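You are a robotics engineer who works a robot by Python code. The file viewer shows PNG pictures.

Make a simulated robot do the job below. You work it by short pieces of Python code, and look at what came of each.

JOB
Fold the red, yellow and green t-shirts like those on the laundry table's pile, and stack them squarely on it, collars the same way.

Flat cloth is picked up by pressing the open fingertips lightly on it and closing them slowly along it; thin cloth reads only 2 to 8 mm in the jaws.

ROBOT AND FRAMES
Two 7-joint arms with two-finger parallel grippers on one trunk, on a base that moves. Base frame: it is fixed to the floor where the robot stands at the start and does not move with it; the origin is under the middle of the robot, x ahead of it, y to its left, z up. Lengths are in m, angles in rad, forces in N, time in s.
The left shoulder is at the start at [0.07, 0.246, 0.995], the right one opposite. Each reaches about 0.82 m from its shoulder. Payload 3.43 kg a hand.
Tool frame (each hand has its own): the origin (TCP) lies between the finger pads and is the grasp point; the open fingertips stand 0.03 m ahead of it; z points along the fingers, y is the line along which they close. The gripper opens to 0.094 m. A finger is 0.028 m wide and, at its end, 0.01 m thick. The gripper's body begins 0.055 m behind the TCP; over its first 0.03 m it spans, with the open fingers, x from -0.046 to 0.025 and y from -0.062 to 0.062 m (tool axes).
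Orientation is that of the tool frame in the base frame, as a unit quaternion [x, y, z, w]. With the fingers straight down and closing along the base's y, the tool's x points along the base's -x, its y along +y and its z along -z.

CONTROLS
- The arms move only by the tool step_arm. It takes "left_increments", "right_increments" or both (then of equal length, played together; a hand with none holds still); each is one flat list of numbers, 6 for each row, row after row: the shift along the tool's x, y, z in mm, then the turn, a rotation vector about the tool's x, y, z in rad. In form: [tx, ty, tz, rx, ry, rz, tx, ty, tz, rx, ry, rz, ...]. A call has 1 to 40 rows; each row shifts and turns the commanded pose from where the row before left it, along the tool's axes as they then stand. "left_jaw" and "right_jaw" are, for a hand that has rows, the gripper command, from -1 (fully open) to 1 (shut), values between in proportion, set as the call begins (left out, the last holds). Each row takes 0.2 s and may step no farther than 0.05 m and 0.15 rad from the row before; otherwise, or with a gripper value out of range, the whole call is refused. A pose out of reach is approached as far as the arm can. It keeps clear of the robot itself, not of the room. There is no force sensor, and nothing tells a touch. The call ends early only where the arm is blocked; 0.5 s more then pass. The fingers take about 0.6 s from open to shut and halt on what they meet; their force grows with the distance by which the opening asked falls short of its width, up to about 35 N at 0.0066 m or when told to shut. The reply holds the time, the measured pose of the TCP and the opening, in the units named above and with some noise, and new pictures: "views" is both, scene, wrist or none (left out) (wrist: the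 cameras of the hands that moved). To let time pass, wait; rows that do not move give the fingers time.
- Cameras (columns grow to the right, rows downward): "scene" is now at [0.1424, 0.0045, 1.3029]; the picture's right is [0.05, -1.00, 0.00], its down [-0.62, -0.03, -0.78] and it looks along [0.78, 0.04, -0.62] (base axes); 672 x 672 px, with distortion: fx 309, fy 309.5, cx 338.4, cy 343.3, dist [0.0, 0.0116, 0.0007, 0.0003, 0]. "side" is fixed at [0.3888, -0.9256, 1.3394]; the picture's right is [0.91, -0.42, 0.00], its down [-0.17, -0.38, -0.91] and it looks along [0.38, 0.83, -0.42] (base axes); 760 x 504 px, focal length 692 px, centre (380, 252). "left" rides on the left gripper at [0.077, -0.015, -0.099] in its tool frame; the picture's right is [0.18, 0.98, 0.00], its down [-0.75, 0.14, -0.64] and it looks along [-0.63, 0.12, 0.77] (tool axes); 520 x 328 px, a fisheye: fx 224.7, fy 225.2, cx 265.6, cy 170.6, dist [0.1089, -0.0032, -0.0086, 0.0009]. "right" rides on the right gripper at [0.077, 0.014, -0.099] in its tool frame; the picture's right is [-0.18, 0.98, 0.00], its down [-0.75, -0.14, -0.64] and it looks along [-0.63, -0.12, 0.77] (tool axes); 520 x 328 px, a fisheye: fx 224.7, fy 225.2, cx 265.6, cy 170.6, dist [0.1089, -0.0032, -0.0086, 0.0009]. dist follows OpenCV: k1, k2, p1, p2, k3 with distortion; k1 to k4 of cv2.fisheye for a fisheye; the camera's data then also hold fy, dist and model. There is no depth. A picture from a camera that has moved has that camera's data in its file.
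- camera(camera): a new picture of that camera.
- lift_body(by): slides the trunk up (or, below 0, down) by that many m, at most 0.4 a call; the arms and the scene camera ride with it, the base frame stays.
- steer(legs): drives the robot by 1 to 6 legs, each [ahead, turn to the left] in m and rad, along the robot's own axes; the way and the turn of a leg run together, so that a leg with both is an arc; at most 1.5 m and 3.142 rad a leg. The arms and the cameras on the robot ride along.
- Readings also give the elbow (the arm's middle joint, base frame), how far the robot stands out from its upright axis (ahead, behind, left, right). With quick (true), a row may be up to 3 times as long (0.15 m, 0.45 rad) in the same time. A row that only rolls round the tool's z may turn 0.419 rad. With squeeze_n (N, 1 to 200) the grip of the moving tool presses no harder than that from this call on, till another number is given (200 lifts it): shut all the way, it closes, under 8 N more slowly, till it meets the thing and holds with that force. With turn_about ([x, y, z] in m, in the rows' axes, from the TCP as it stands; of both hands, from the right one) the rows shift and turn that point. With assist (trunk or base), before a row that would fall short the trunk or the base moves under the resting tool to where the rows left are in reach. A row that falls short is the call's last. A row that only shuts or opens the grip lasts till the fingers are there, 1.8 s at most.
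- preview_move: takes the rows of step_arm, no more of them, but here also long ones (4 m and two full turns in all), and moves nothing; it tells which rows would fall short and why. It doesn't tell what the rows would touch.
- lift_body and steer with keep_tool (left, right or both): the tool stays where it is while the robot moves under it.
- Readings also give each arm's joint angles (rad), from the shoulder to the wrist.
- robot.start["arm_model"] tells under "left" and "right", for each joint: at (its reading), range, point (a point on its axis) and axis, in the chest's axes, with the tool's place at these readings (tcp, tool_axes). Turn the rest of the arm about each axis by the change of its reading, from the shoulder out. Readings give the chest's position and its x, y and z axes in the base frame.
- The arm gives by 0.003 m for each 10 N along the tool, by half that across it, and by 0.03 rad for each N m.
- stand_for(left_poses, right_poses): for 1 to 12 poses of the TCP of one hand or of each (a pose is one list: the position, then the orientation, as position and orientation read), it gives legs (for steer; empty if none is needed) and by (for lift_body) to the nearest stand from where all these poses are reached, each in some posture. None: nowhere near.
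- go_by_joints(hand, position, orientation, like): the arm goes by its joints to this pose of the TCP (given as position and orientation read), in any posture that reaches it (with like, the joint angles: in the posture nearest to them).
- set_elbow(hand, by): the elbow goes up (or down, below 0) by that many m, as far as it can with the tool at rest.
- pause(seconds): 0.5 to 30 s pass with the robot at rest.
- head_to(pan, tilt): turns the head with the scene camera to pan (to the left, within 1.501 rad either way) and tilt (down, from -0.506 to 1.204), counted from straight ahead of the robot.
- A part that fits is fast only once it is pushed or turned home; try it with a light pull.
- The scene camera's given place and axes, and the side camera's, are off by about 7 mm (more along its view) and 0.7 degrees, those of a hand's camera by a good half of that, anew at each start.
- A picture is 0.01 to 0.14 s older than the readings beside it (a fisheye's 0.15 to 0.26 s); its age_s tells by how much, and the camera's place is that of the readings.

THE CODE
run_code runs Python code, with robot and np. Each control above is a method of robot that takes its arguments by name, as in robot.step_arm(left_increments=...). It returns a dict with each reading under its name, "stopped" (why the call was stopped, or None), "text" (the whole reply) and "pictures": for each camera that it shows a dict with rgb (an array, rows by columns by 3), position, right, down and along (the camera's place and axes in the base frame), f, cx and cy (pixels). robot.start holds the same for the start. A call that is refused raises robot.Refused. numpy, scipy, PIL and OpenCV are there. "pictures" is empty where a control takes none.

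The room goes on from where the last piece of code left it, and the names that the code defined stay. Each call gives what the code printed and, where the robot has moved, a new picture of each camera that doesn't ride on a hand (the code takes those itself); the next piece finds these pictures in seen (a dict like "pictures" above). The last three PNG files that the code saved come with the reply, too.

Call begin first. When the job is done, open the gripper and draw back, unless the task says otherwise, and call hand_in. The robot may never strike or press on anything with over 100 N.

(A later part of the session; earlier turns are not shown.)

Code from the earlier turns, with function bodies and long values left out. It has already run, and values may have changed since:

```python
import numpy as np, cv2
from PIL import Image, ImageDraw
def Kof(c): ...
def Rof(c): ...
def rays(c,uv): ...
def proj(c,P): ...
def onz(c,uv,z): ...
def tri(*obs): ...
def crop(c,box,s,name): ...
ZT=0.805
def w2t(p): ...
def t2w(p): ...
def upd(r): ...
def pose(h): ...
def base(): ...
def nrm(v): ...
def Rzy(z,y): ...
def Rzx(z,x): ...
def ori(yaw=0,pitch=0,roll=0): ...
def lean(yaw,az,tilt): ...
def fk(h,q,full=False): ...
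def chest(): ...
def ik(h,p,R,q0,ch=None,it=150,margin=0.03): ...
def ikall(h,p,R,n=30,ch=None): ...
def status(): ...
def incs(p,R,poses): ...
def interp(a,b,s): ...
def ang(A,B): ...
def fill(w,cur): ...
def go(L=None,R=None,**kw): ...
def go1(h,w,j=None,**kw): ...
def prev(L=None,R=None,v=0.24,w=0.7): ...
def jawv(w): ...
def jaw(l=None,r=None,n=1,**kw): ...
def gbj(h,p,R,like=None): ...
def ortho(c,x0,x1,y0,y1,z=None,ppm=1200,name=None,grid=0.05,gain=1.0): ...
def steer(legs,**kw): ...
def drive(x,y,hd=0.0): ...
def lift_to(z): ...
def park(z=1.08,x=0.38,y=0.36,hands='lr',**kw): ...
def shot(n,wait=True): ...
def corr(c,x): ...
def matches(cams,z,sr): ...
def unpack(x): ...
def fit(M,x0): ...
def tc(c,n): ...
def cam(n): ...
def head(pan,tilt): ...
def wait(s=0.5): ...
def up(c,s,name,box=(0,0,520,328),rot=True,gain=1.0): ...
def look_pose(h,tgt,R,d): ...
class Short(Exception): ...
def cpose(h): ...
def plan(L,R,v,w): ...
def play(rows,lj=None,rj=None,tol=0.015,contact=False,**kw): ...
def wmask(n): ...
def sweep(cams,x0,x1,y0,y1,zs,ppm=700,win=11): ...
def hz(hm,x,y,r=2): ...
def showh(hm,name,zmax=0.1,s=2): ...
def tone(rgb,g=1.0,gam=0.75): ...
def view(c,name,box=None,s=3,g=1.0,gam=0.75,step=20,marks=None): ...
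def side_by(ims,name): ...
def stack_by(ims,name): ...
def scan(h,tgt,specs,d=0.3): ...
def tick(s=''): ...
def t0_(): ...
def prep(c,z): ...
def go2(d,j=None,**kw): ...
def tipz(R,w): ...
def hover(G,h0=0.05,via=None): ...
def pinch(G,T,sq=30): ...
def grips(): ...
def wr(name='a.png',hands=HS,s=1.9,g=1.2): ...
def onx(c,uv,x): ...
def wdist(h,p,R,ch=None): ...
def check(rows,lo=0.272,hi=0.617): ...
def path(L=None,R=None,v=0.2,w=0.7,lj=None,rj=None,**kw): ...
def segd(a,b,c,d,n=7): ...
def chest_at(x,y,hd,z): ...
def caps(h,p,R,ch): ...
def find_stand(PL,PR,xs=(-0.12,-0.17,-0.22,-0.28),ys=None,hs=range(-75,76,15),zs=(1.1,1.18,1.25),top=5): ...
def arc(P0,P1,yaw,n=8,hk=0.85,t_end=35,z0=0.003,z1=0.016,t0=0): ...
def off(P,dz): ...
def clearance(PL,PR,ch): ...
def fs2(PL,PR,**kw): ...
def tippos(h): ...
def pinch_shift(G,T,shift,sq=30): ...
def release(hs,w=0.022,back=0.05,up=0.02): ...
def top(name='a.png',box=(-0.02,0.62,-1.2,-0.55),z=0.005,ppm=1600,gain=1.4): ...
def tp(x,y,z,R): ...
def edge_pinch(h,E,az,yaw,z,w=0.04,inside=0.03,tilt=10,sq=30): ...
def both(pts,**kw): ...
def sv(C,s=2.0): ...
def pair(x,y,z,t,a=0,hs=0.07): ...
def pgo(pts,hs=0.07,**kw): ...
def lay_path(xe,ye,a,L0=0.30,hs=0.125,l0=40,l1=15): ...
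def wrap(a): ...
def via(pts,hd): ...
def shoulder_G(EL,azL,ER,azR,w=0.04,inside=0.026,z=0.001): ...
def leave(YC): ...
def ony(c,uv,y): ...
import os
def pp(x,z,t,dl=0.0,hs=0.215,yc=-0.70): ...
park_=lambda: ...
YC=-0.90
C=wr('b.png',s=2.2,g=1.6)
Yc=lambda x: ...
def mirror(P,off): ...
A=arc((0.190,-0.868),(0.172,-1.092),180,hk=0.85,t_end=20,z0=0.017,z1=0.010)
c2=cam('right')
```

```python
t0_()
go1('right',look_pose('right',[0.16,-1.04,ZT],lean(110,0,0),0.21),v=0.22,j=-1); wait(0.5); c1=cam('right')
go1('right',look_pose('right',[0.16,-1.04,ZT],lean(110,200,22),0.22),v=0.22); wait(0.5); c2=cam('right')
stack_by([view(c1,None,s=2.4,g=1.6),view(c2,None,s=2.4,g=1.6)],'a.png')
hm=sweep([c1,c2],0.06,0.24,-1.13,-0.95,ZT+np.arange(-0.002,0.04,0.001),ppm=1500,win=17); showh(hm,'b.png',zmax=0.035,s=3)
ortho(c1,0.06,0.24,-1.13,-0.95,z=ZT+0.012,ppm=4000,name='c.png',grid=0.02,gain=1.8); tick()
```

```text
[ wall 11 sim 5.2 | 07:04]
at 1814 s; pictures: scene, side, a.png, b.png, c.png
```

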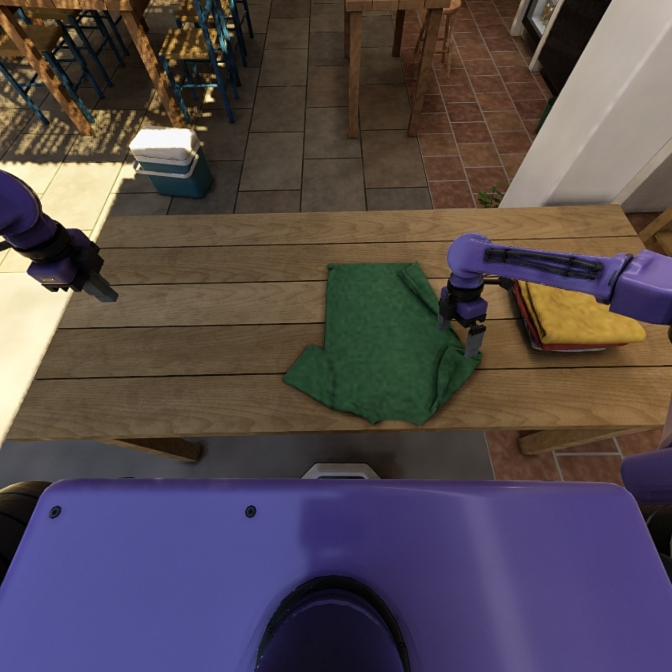

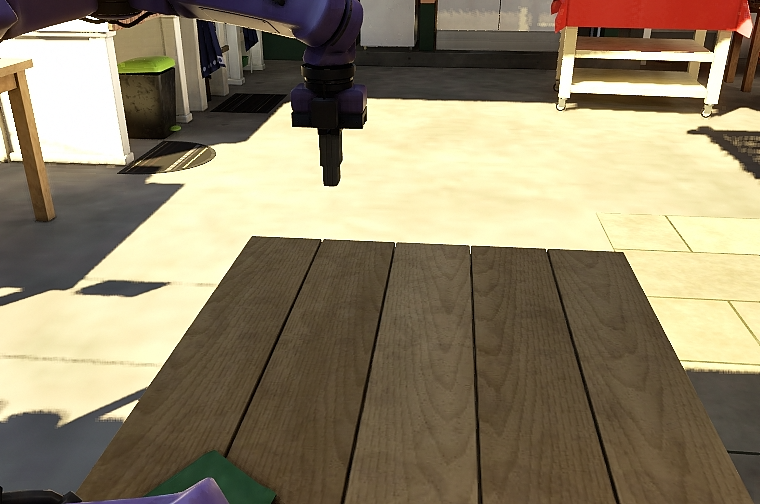

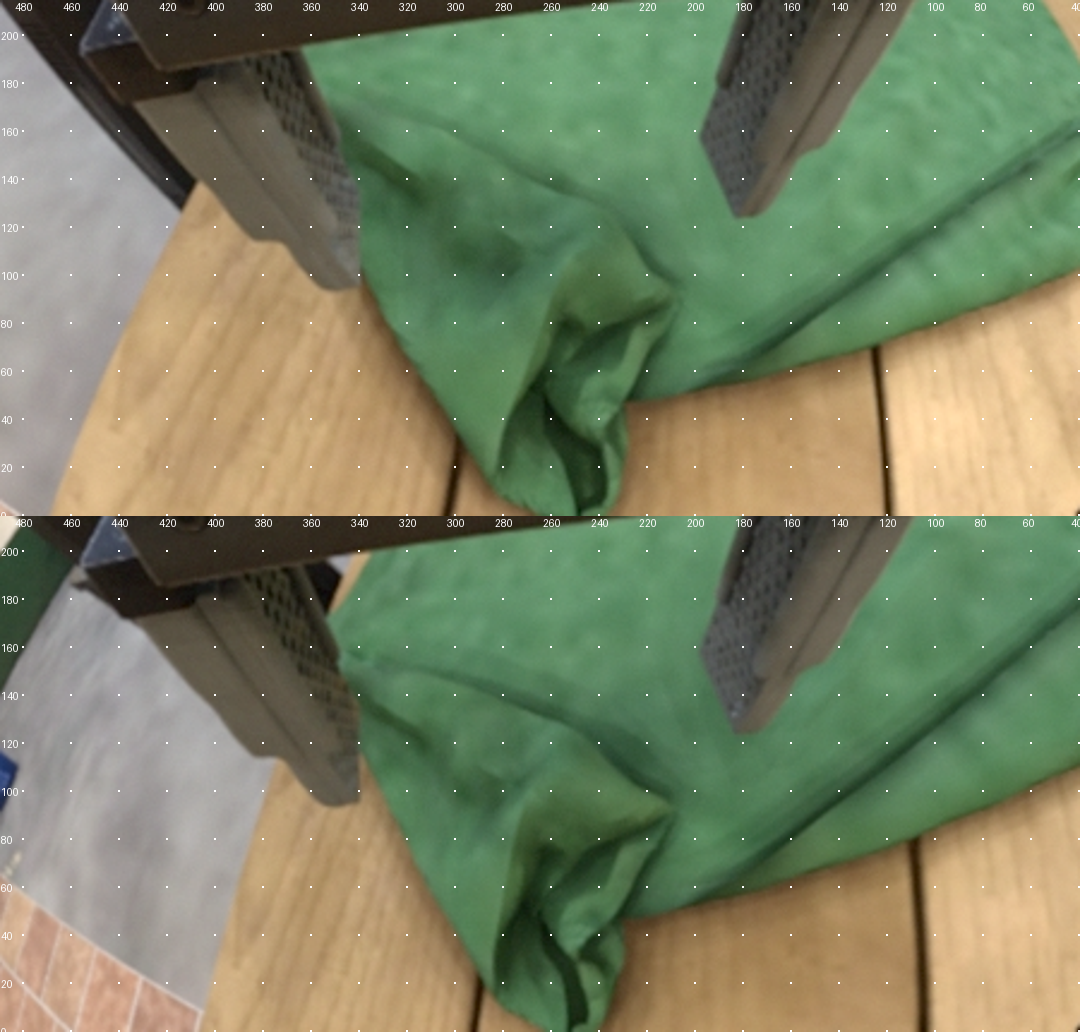

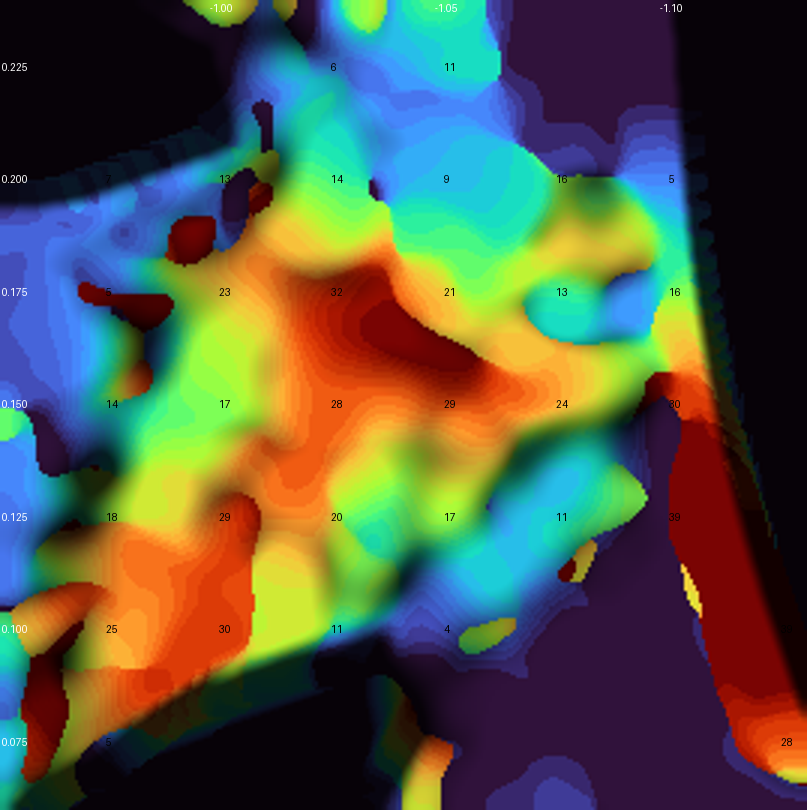

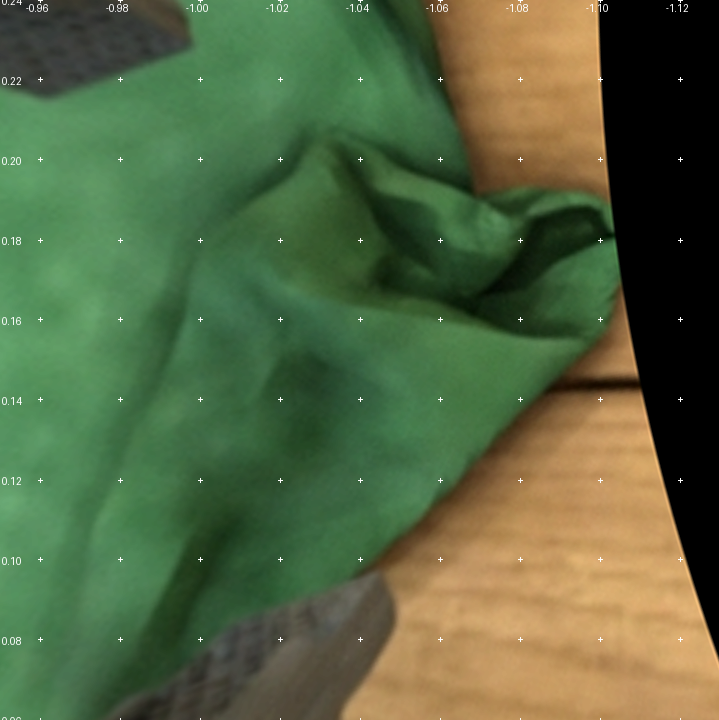

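```python
t0_()
go1('right',tp(0.17,-1.03,0.12,lean(60,0,0)),v=0.22)
G={'right':(0.190,-1.028,lean(0,0,0),0.05,0.009)}
T=hover(G,0.045)
go1('right',(T['right'],G['right'][2]),v=0.08); c1=cam('right')
jaw(r=1,squeeze_n=30); grips()
go1('right',tp(0.18,-1.04,0.05,lean(12,0,0)),v=0.08); c2=cam('right')
stack_by([view(c1,None,s=2.2,g=1.6),view(c2,None,s=2.2,g=1.6)],'b.png'); grips(); tick()
```

```text
grip {'left': 0.0001, 'right': 0.0065}
grip {'left': 0.0001, 'right': 0.0065}
[ wall 40 sim 9.0 | 07:05]
at 1823 s; pictures: scene, side, b.png
```

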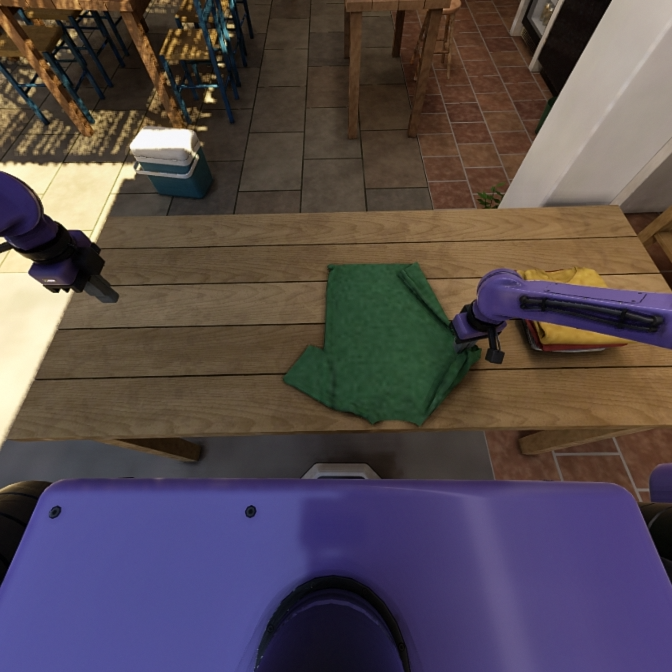

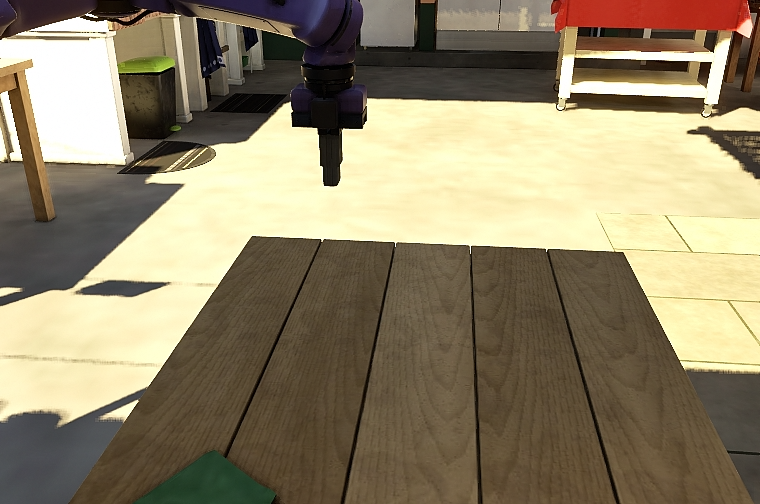

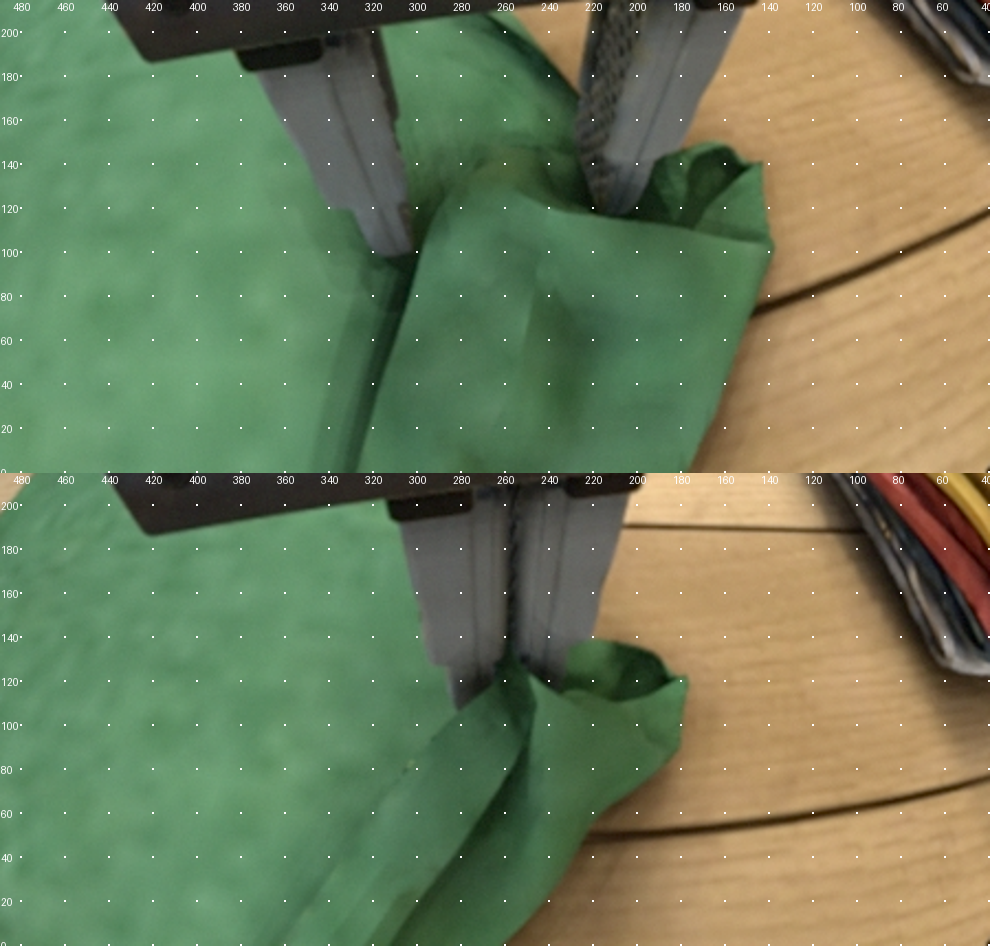

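```python
t0_()
go1('right',[tp(0.160,-1.065,0.072,lean(35,0,0)),tp(0.138,-1.095,0.066,lean(58,90,5)),tp(0.120,-1.118,0.04,lean(78,90,10)),tp(0.112,-1.128,0.011,lean(85,90,12))],v=0.08)
c2=cam('right'); view(c2,'b.png',s=2.2,g=1.6)
jaw(r=jawv(0.03),n=2); go1('right',[pose('right')[0]+[0,-0.008,0.04],tp(0.10,-1.17,0.2,lean(90,0,0)),tp(0.12,-1.3,0.26,lean(90,0,0))],v=0.18)
c=top('a.png',box=(-0.02,0.56,YC-0.28,YC+0.34),ppm=1800,gain=1.8); tick()
```

```text
[ wall 76 sim 9.8 | 07:07]
at 1832 s; pictures: scene, side, b.png, a.png
```

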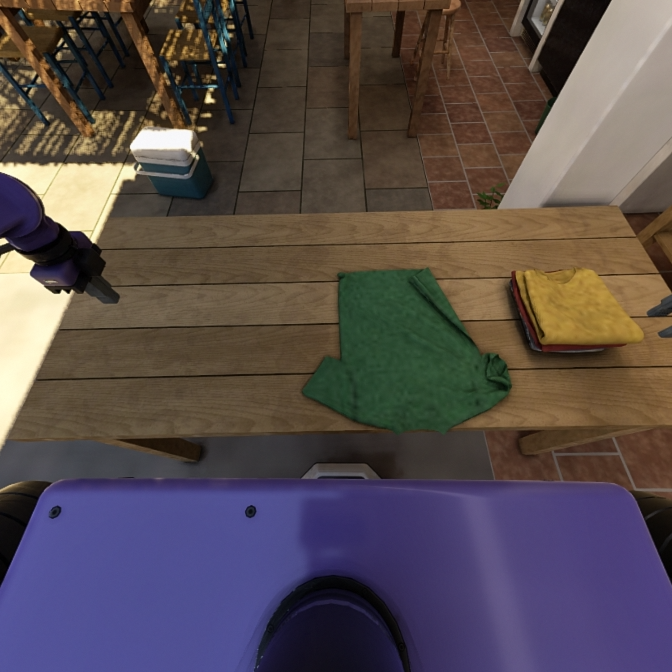

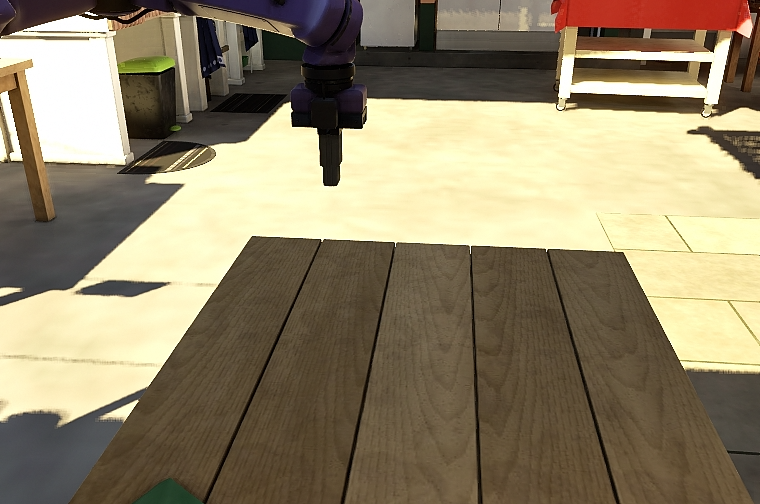

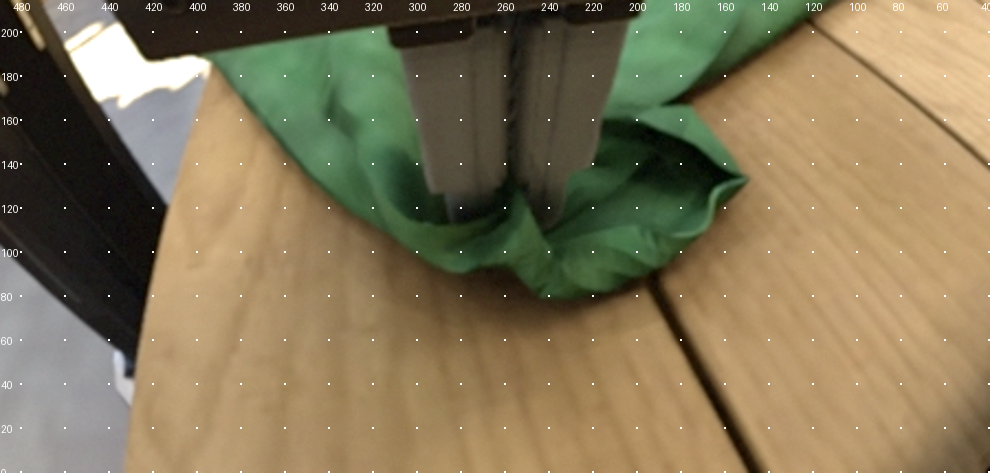

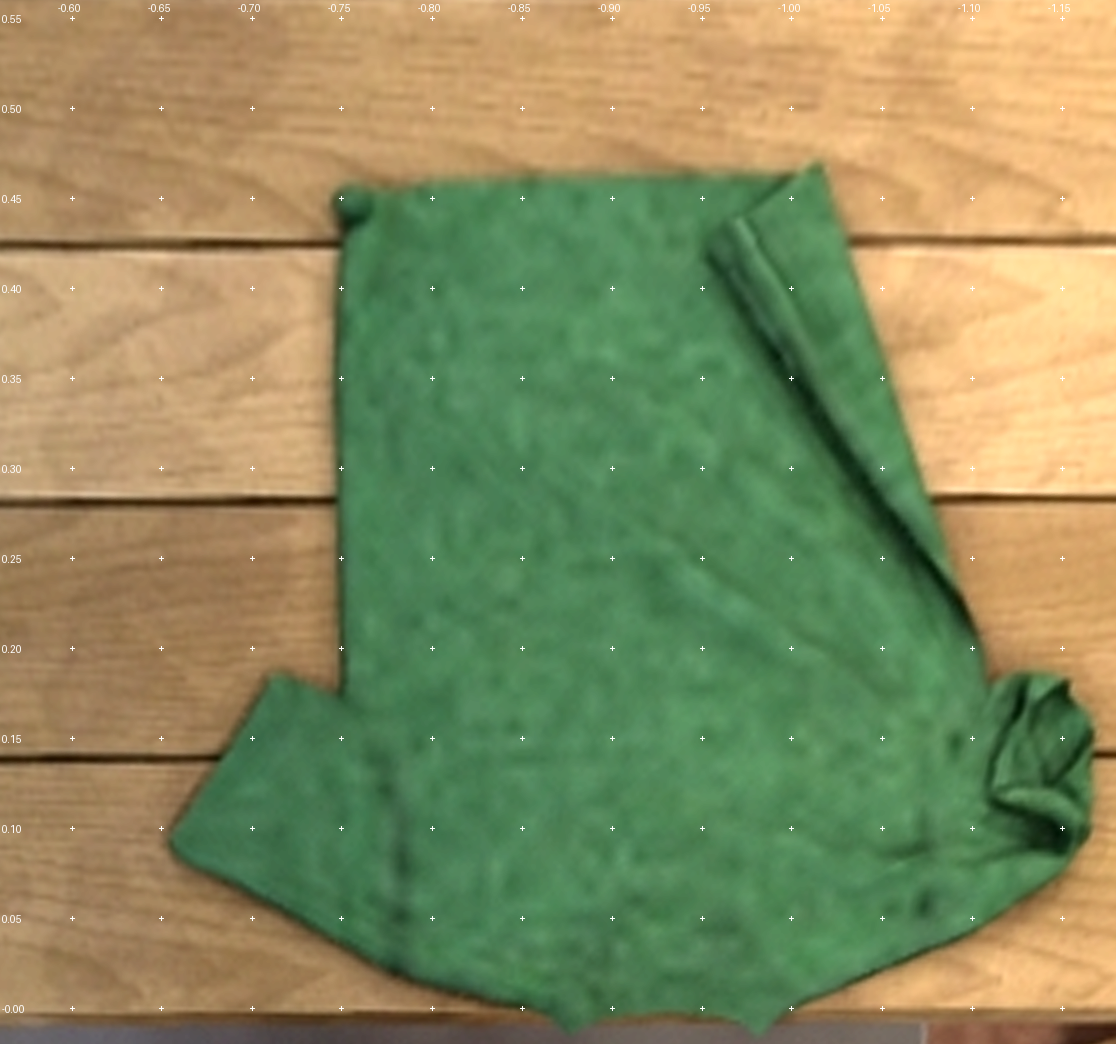

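```python
t0_()
via([(-0.275,-0.91)],0)
c=top('a.png',box=(-0.06,0.52,-1.22,-0.60),ppm=1800,gain=1.8)
G,S=shoulder_G((0.020,-0.783),15,(0.034,-1.073),-25)
print({h:(np.round(G[h][:2],3),G[h][2].round(2),G[h][3:]) for h in G},S)
PL=[tp(*G['left'][:2],0.0,G['left'][2])]; PR=[tp(*G['right'][:2],0.0,G['right'][2])]; print(clearance(PL,PR,chest())); tick()
```

```text
legs [[0.0, -1.618], [0.17, 0.0], [0.0, 1.64]]
base [-0.2737 -0.9085  0.026 ]
{'left': (array([ 0.026, -0.781]), array([[-0.26,  0.97,  0.  ],
       [ 0.97,  0.26,  0.  ],
       [ 0.  ,  0.  , -1.  ]]), (0.04, 0.001)), 'right': (array([ 0.039, -1.076]), array([[-0.42, -0.91,  0.  ],
       [-0.91,  0.42,  0.  ],
       [ 0.  ,  0.  , -1.  ]]), (0.04, 0.001))} {'left': array([-0.0058, -0.0016]), 'right': array([-0.0054,  0.0025])}
(np.float64(0.08360598977021105), np.float64(0.07197137571943685))
[ wall 14 sim 9.5 | 07:07]
at 1842 s; pictures: scene, side, a.png
```

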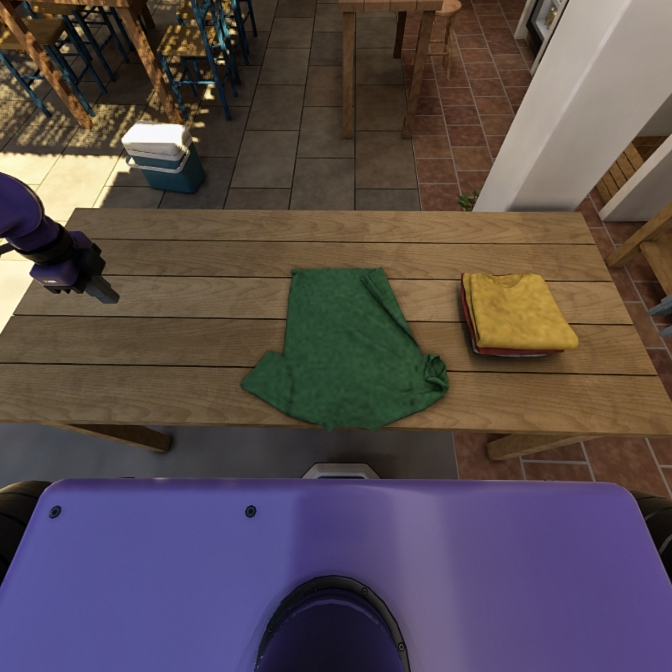

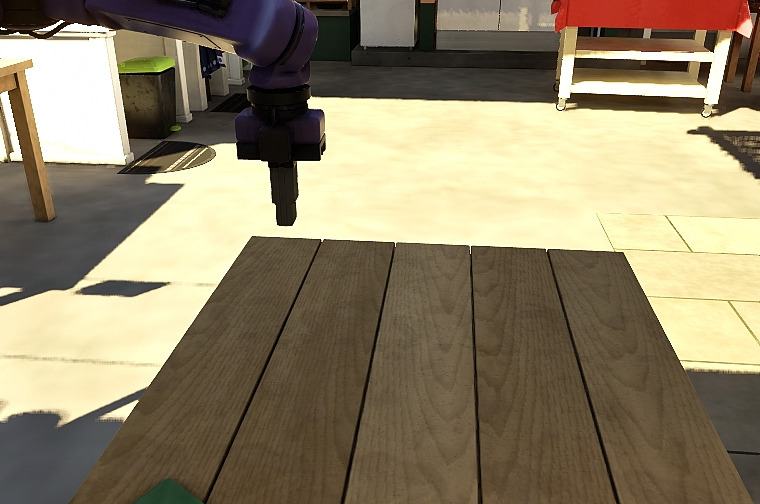

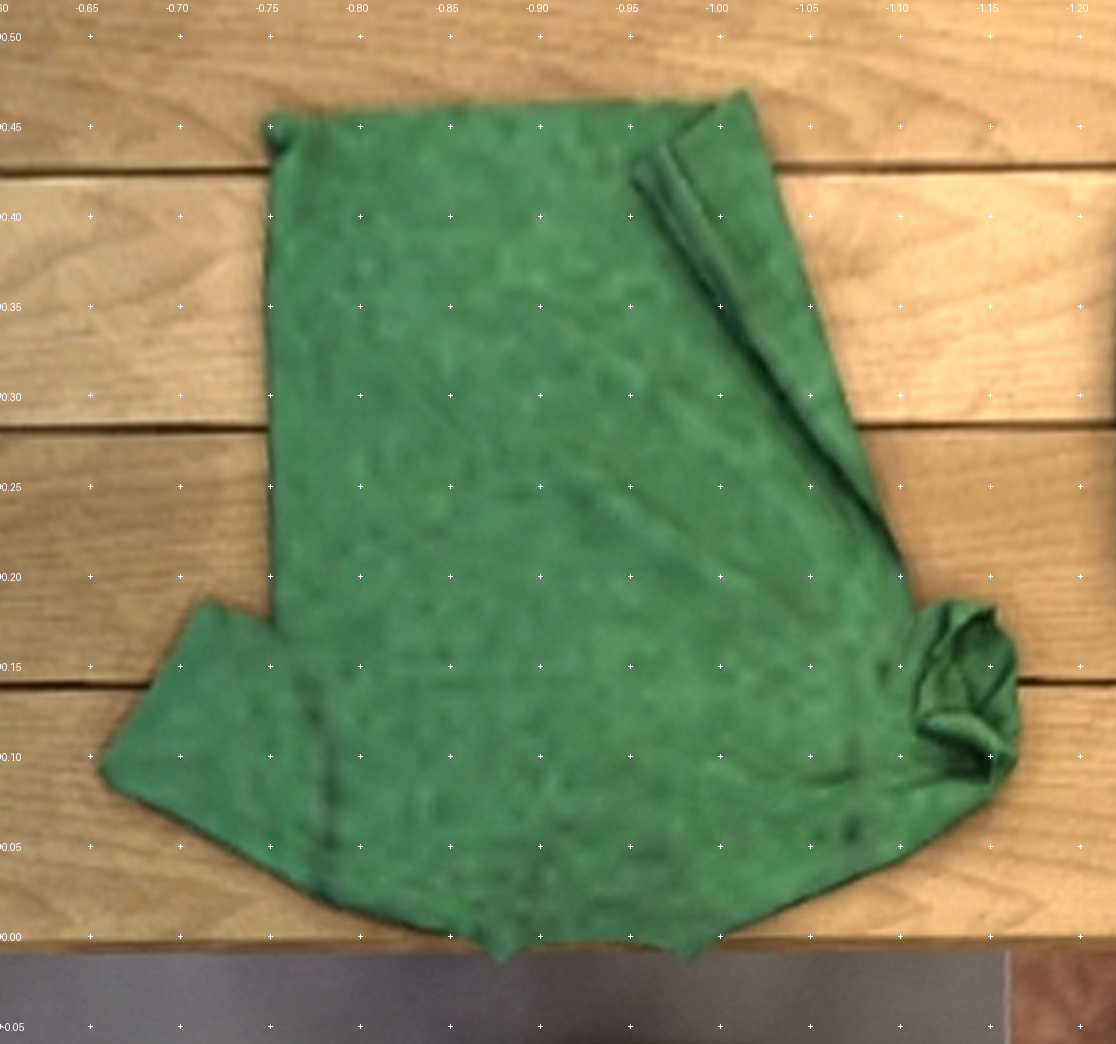

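```python
t0_()
G,S=shoulder_G((0.023,-0.777),20,(0.037,-1.081),-24)
T=hover(G,0.04,via=1.0)
C=wr('a.png',s=2.2,g=1.6)
ortho(C['left'],-0.04,0.10,-0.85,-0.70,z=ZT+0.005,ppm=4000,name='t1.png',grid=0.02,gain=1.8)
ortho(C['right'],-0.03,0.11,-1.16,-1.01,z=ZT+0.005,ppm=4000,name='t2.png',grid=0.02,gain=1.8)
side_by([Image.open('t1.png'),Image.open('t2.png')],'b.png'); os.remove('t1.png'); os.remove('t2.png'); tick()
```

```text
REACH left [0.416 0.386 0.359 0.333 0.311 0.294 0.28  0.273 0.271]
Traceback (most recent call last):
  File "code258", line 3, in <module>
    T=hover(G,0.04,via=1.0)
Short
at 1842 s; pictures: none, as the robot has not moved
```

```python
t0_()
go2({h:(np.r_[G[h][0]+0.08,G[h][1],1.0],G[h][2]) for h in G},v=0.24)
T=hover(G,0.04,via=0.92)
C=wr('a.png',s=2.2,g=1.6)
ortho(C['left'],-0.04,0.10,-0.85,-0.70,z=ZT+0.005,ppm=4000,name='t1.png',grid=0.02,gain=1.8)
ortho(C['right'],-0.03,0.11,-1.16,-1.01,z=ZT+0.005,ppm=4000,name='t2.png',grid=0.02,gain=1.8)
side_by([Image.open('t1.png'),Image.open('t2.png')],'b.png'); os.remove('t1.png'); os.remove('t2.png'); tick()
```

```text
[ wall 11 sim 6.3 | 07:08]
at 1848 s; pictures: scene, side, a.png, b.png
```

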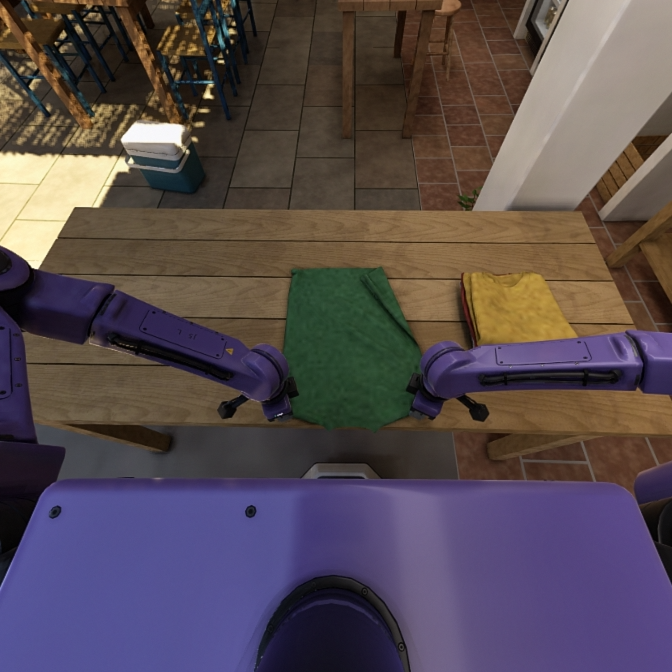

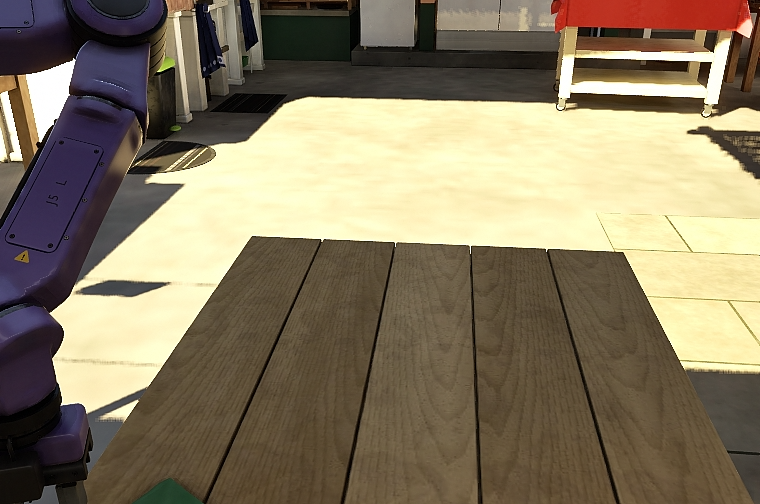

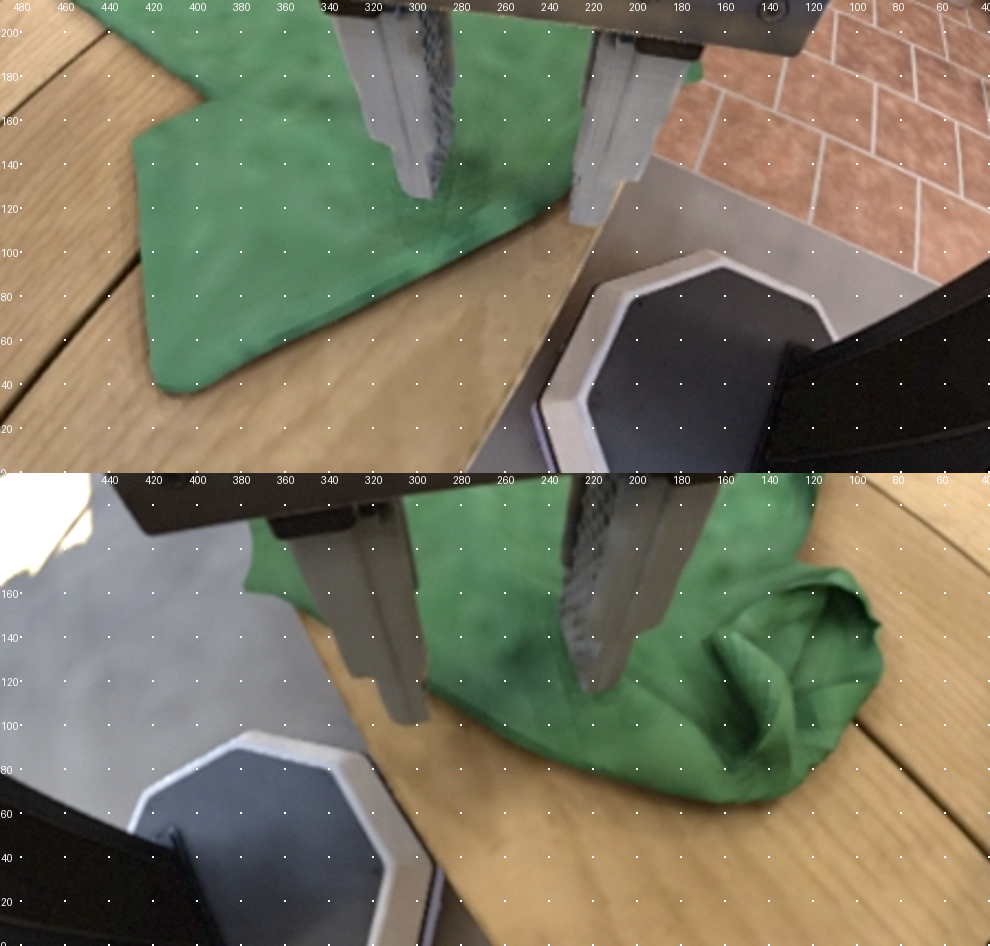

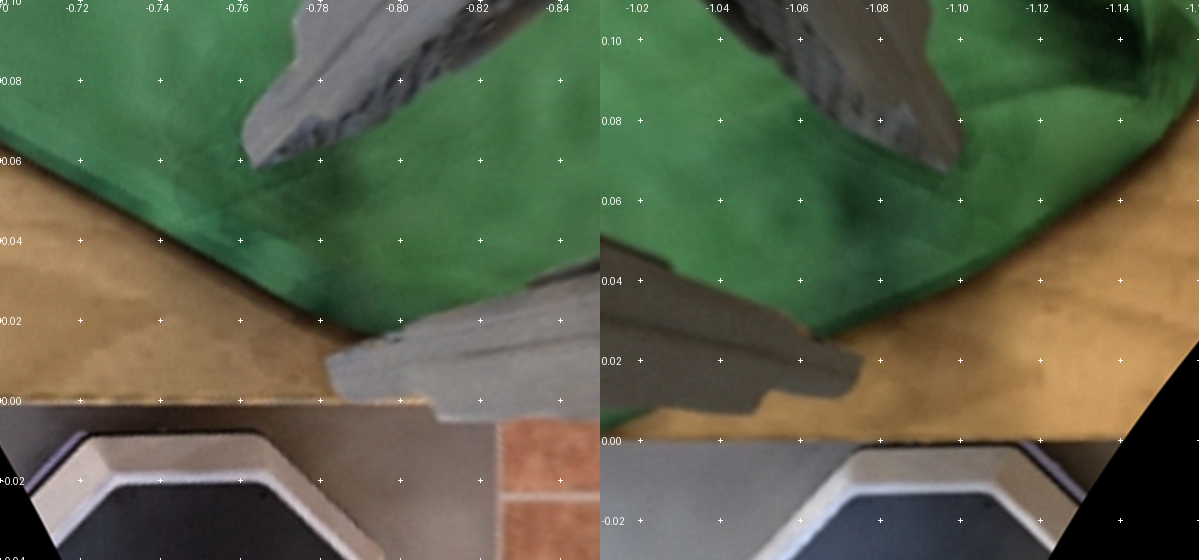

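```python
t0_()
G,S=shoulder_G((0.023,-0.778),-24,(0.034,-1.082),21)
T=hover(G,0.04)
C=wr('a.png',s=2.0,g=1.6)
pinch_shift(G,T,S)
go2({h:(T[h]+[0.03,0,0.07],G[h][2]) for h in G},v=0.12); grips()
C=wr('b.png',s=2.0,g=1.6); print(tippos('left'),tippos('right')); tick()
```

```text
down {'left': array([-0.0001, -0.0003,  0.0008]), 'right': array([0.0013, 0.0038, 0.0014])}
grip {'left': 0.0025, 'right': 0.0024}
grip {'left': 0.0025, 'right': 0.0024}
[ 0.0583 -0.7808  0.8713] [ 0.0703 -1.0767  0.8725]
[ wall 122 sim 7.2 | 07:10]
at 1856 s; pictures: scene, side, a.png, b.png
```

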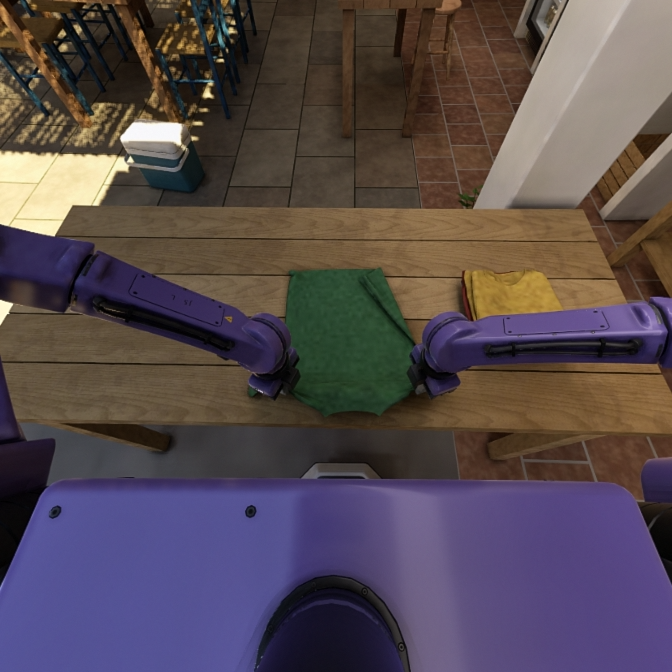

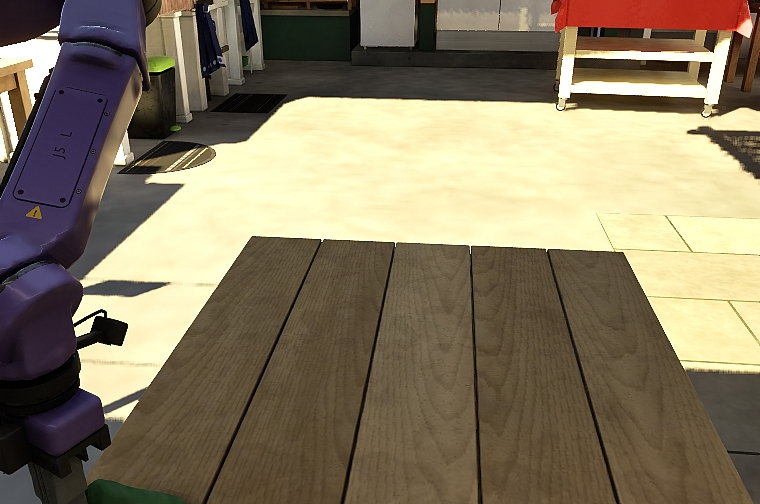

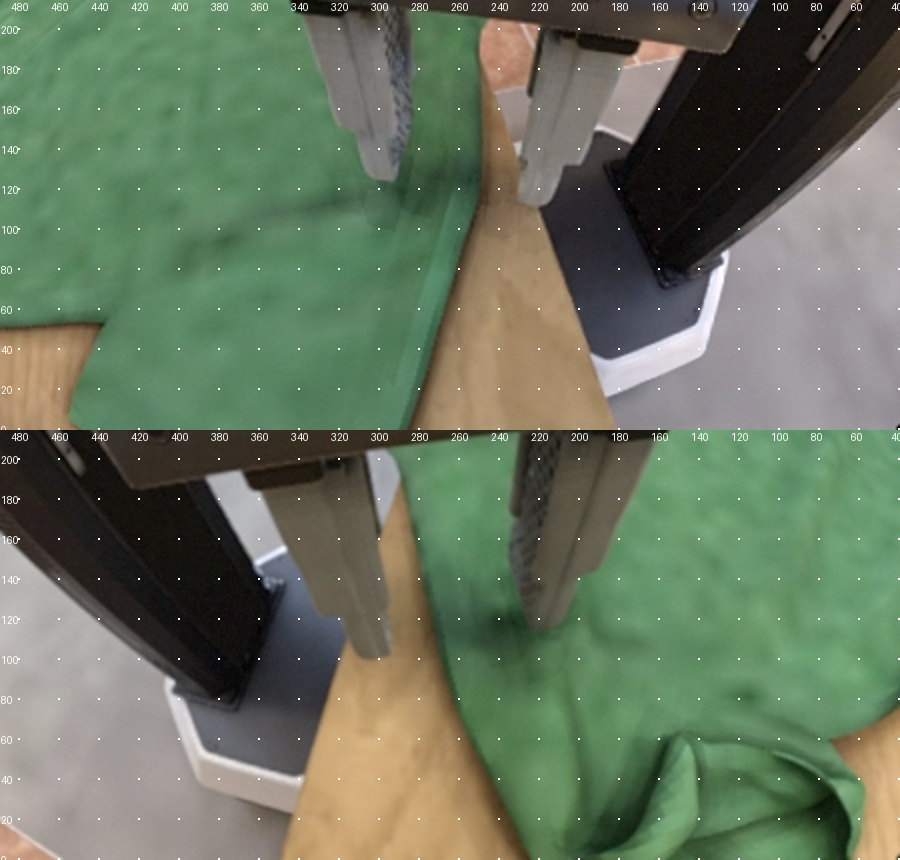

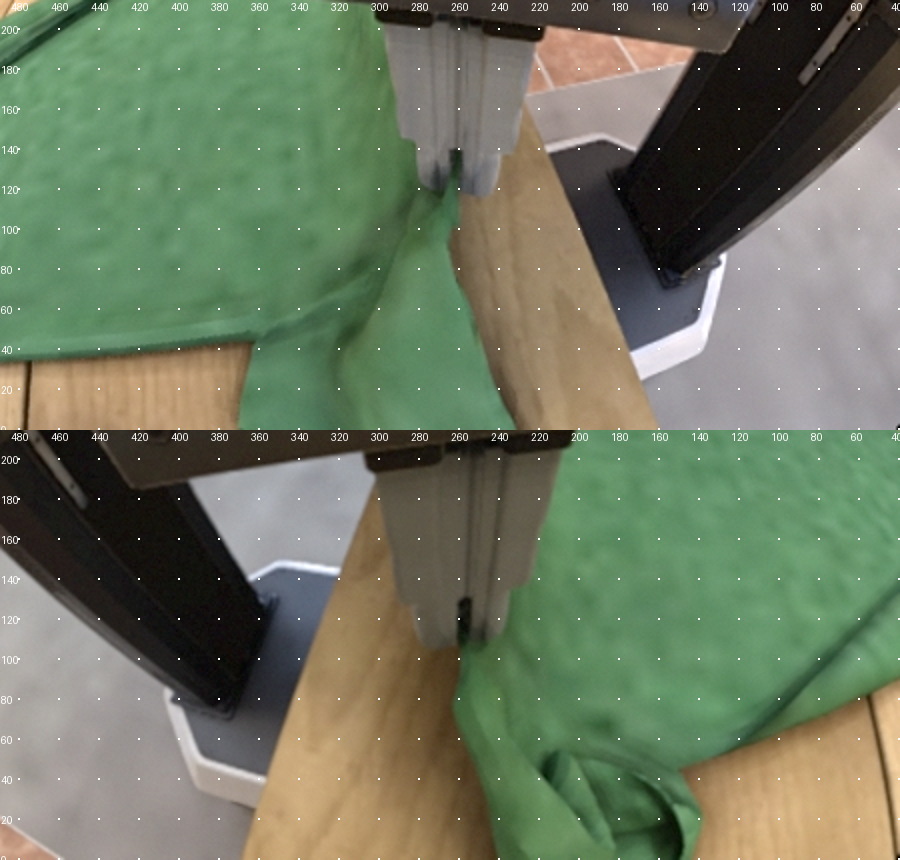

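```python
t0_()
pgo([(0.15,-0.925,0.16,12,0),(0.27,-0.91,0.32,30,0),(0.38,-0.90,0.48,45,0),(0.40,-0.90,0.55,48,0)],hs=0.149,v=0.18); wait(1.0); grips()
c2=head(0,0.7); view(c2,'a.png',box=(190,170,490,440),s=3.5,g=2.0); c1=cam('right'); view(c1,'b.png',s=2.2,g=1.7); tick()
```

```text
grip {'left': 0.0025, 'right': 0.0022}
[ wall 141 sim 7.7 | 07:12]
at 1863 s; pictures: scene, side, a.png, b.png
```

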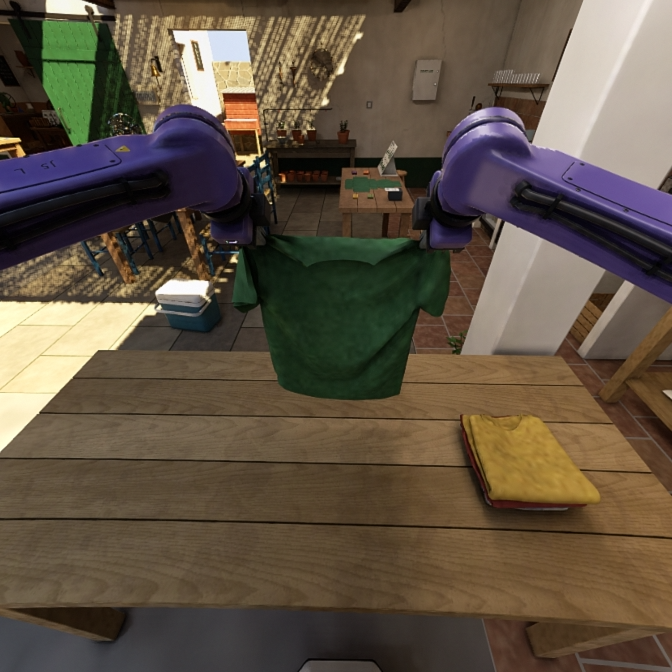

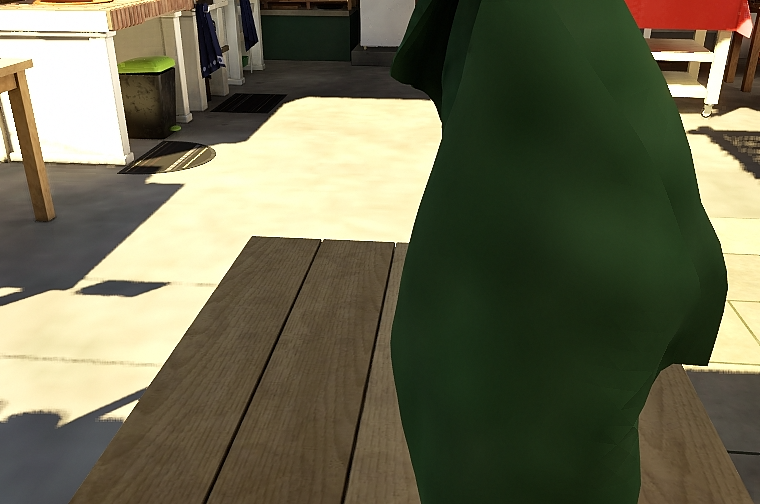

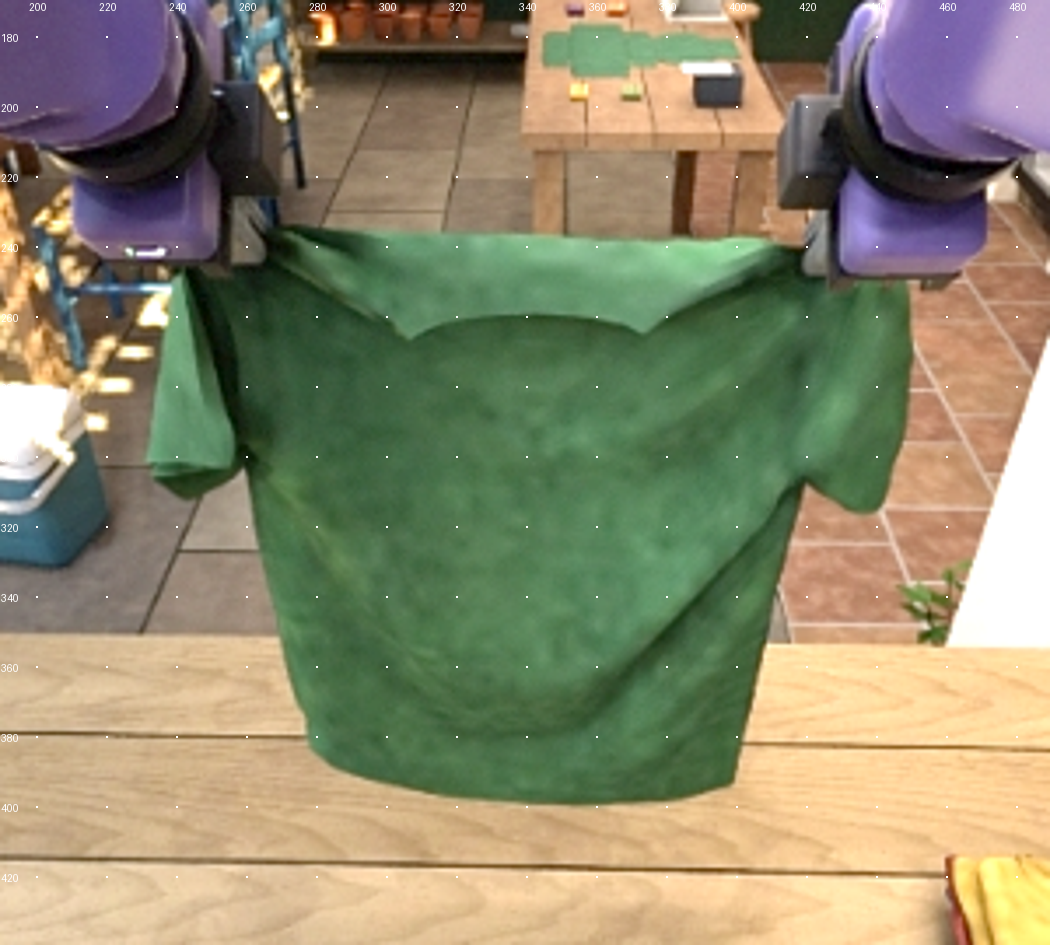

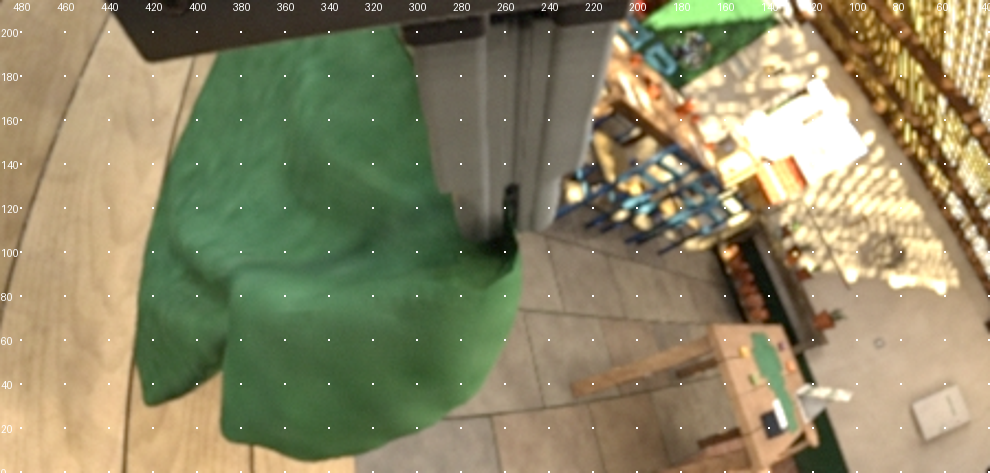

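```python
t0_()
YC=-0.89
pgo([(0.50,YC,0.53,57,0),(0.56,YC,0.49,60,0)],hs=0.150,v=0.10); wait(0.8)
pgo([(0.545,YC,0.42,58,0),(0.30,YC,0.17,50,0),(0.22,YC,0.125,52,0)],hs=0.150,v=0.16)
c=head(0,1.1); ortho(c,0,0.72,YC-0.4,YC+0.4,z=ZT+0.005,ppm=1300,name='a.png',gain=1.7); C=wr('b.png',s=2.0,g=1.6); tick()
```

```text
[ wall 122 sim 8.9 | 07:15]
at 1872 s; pictures: scene, side, a.png, b.png
```

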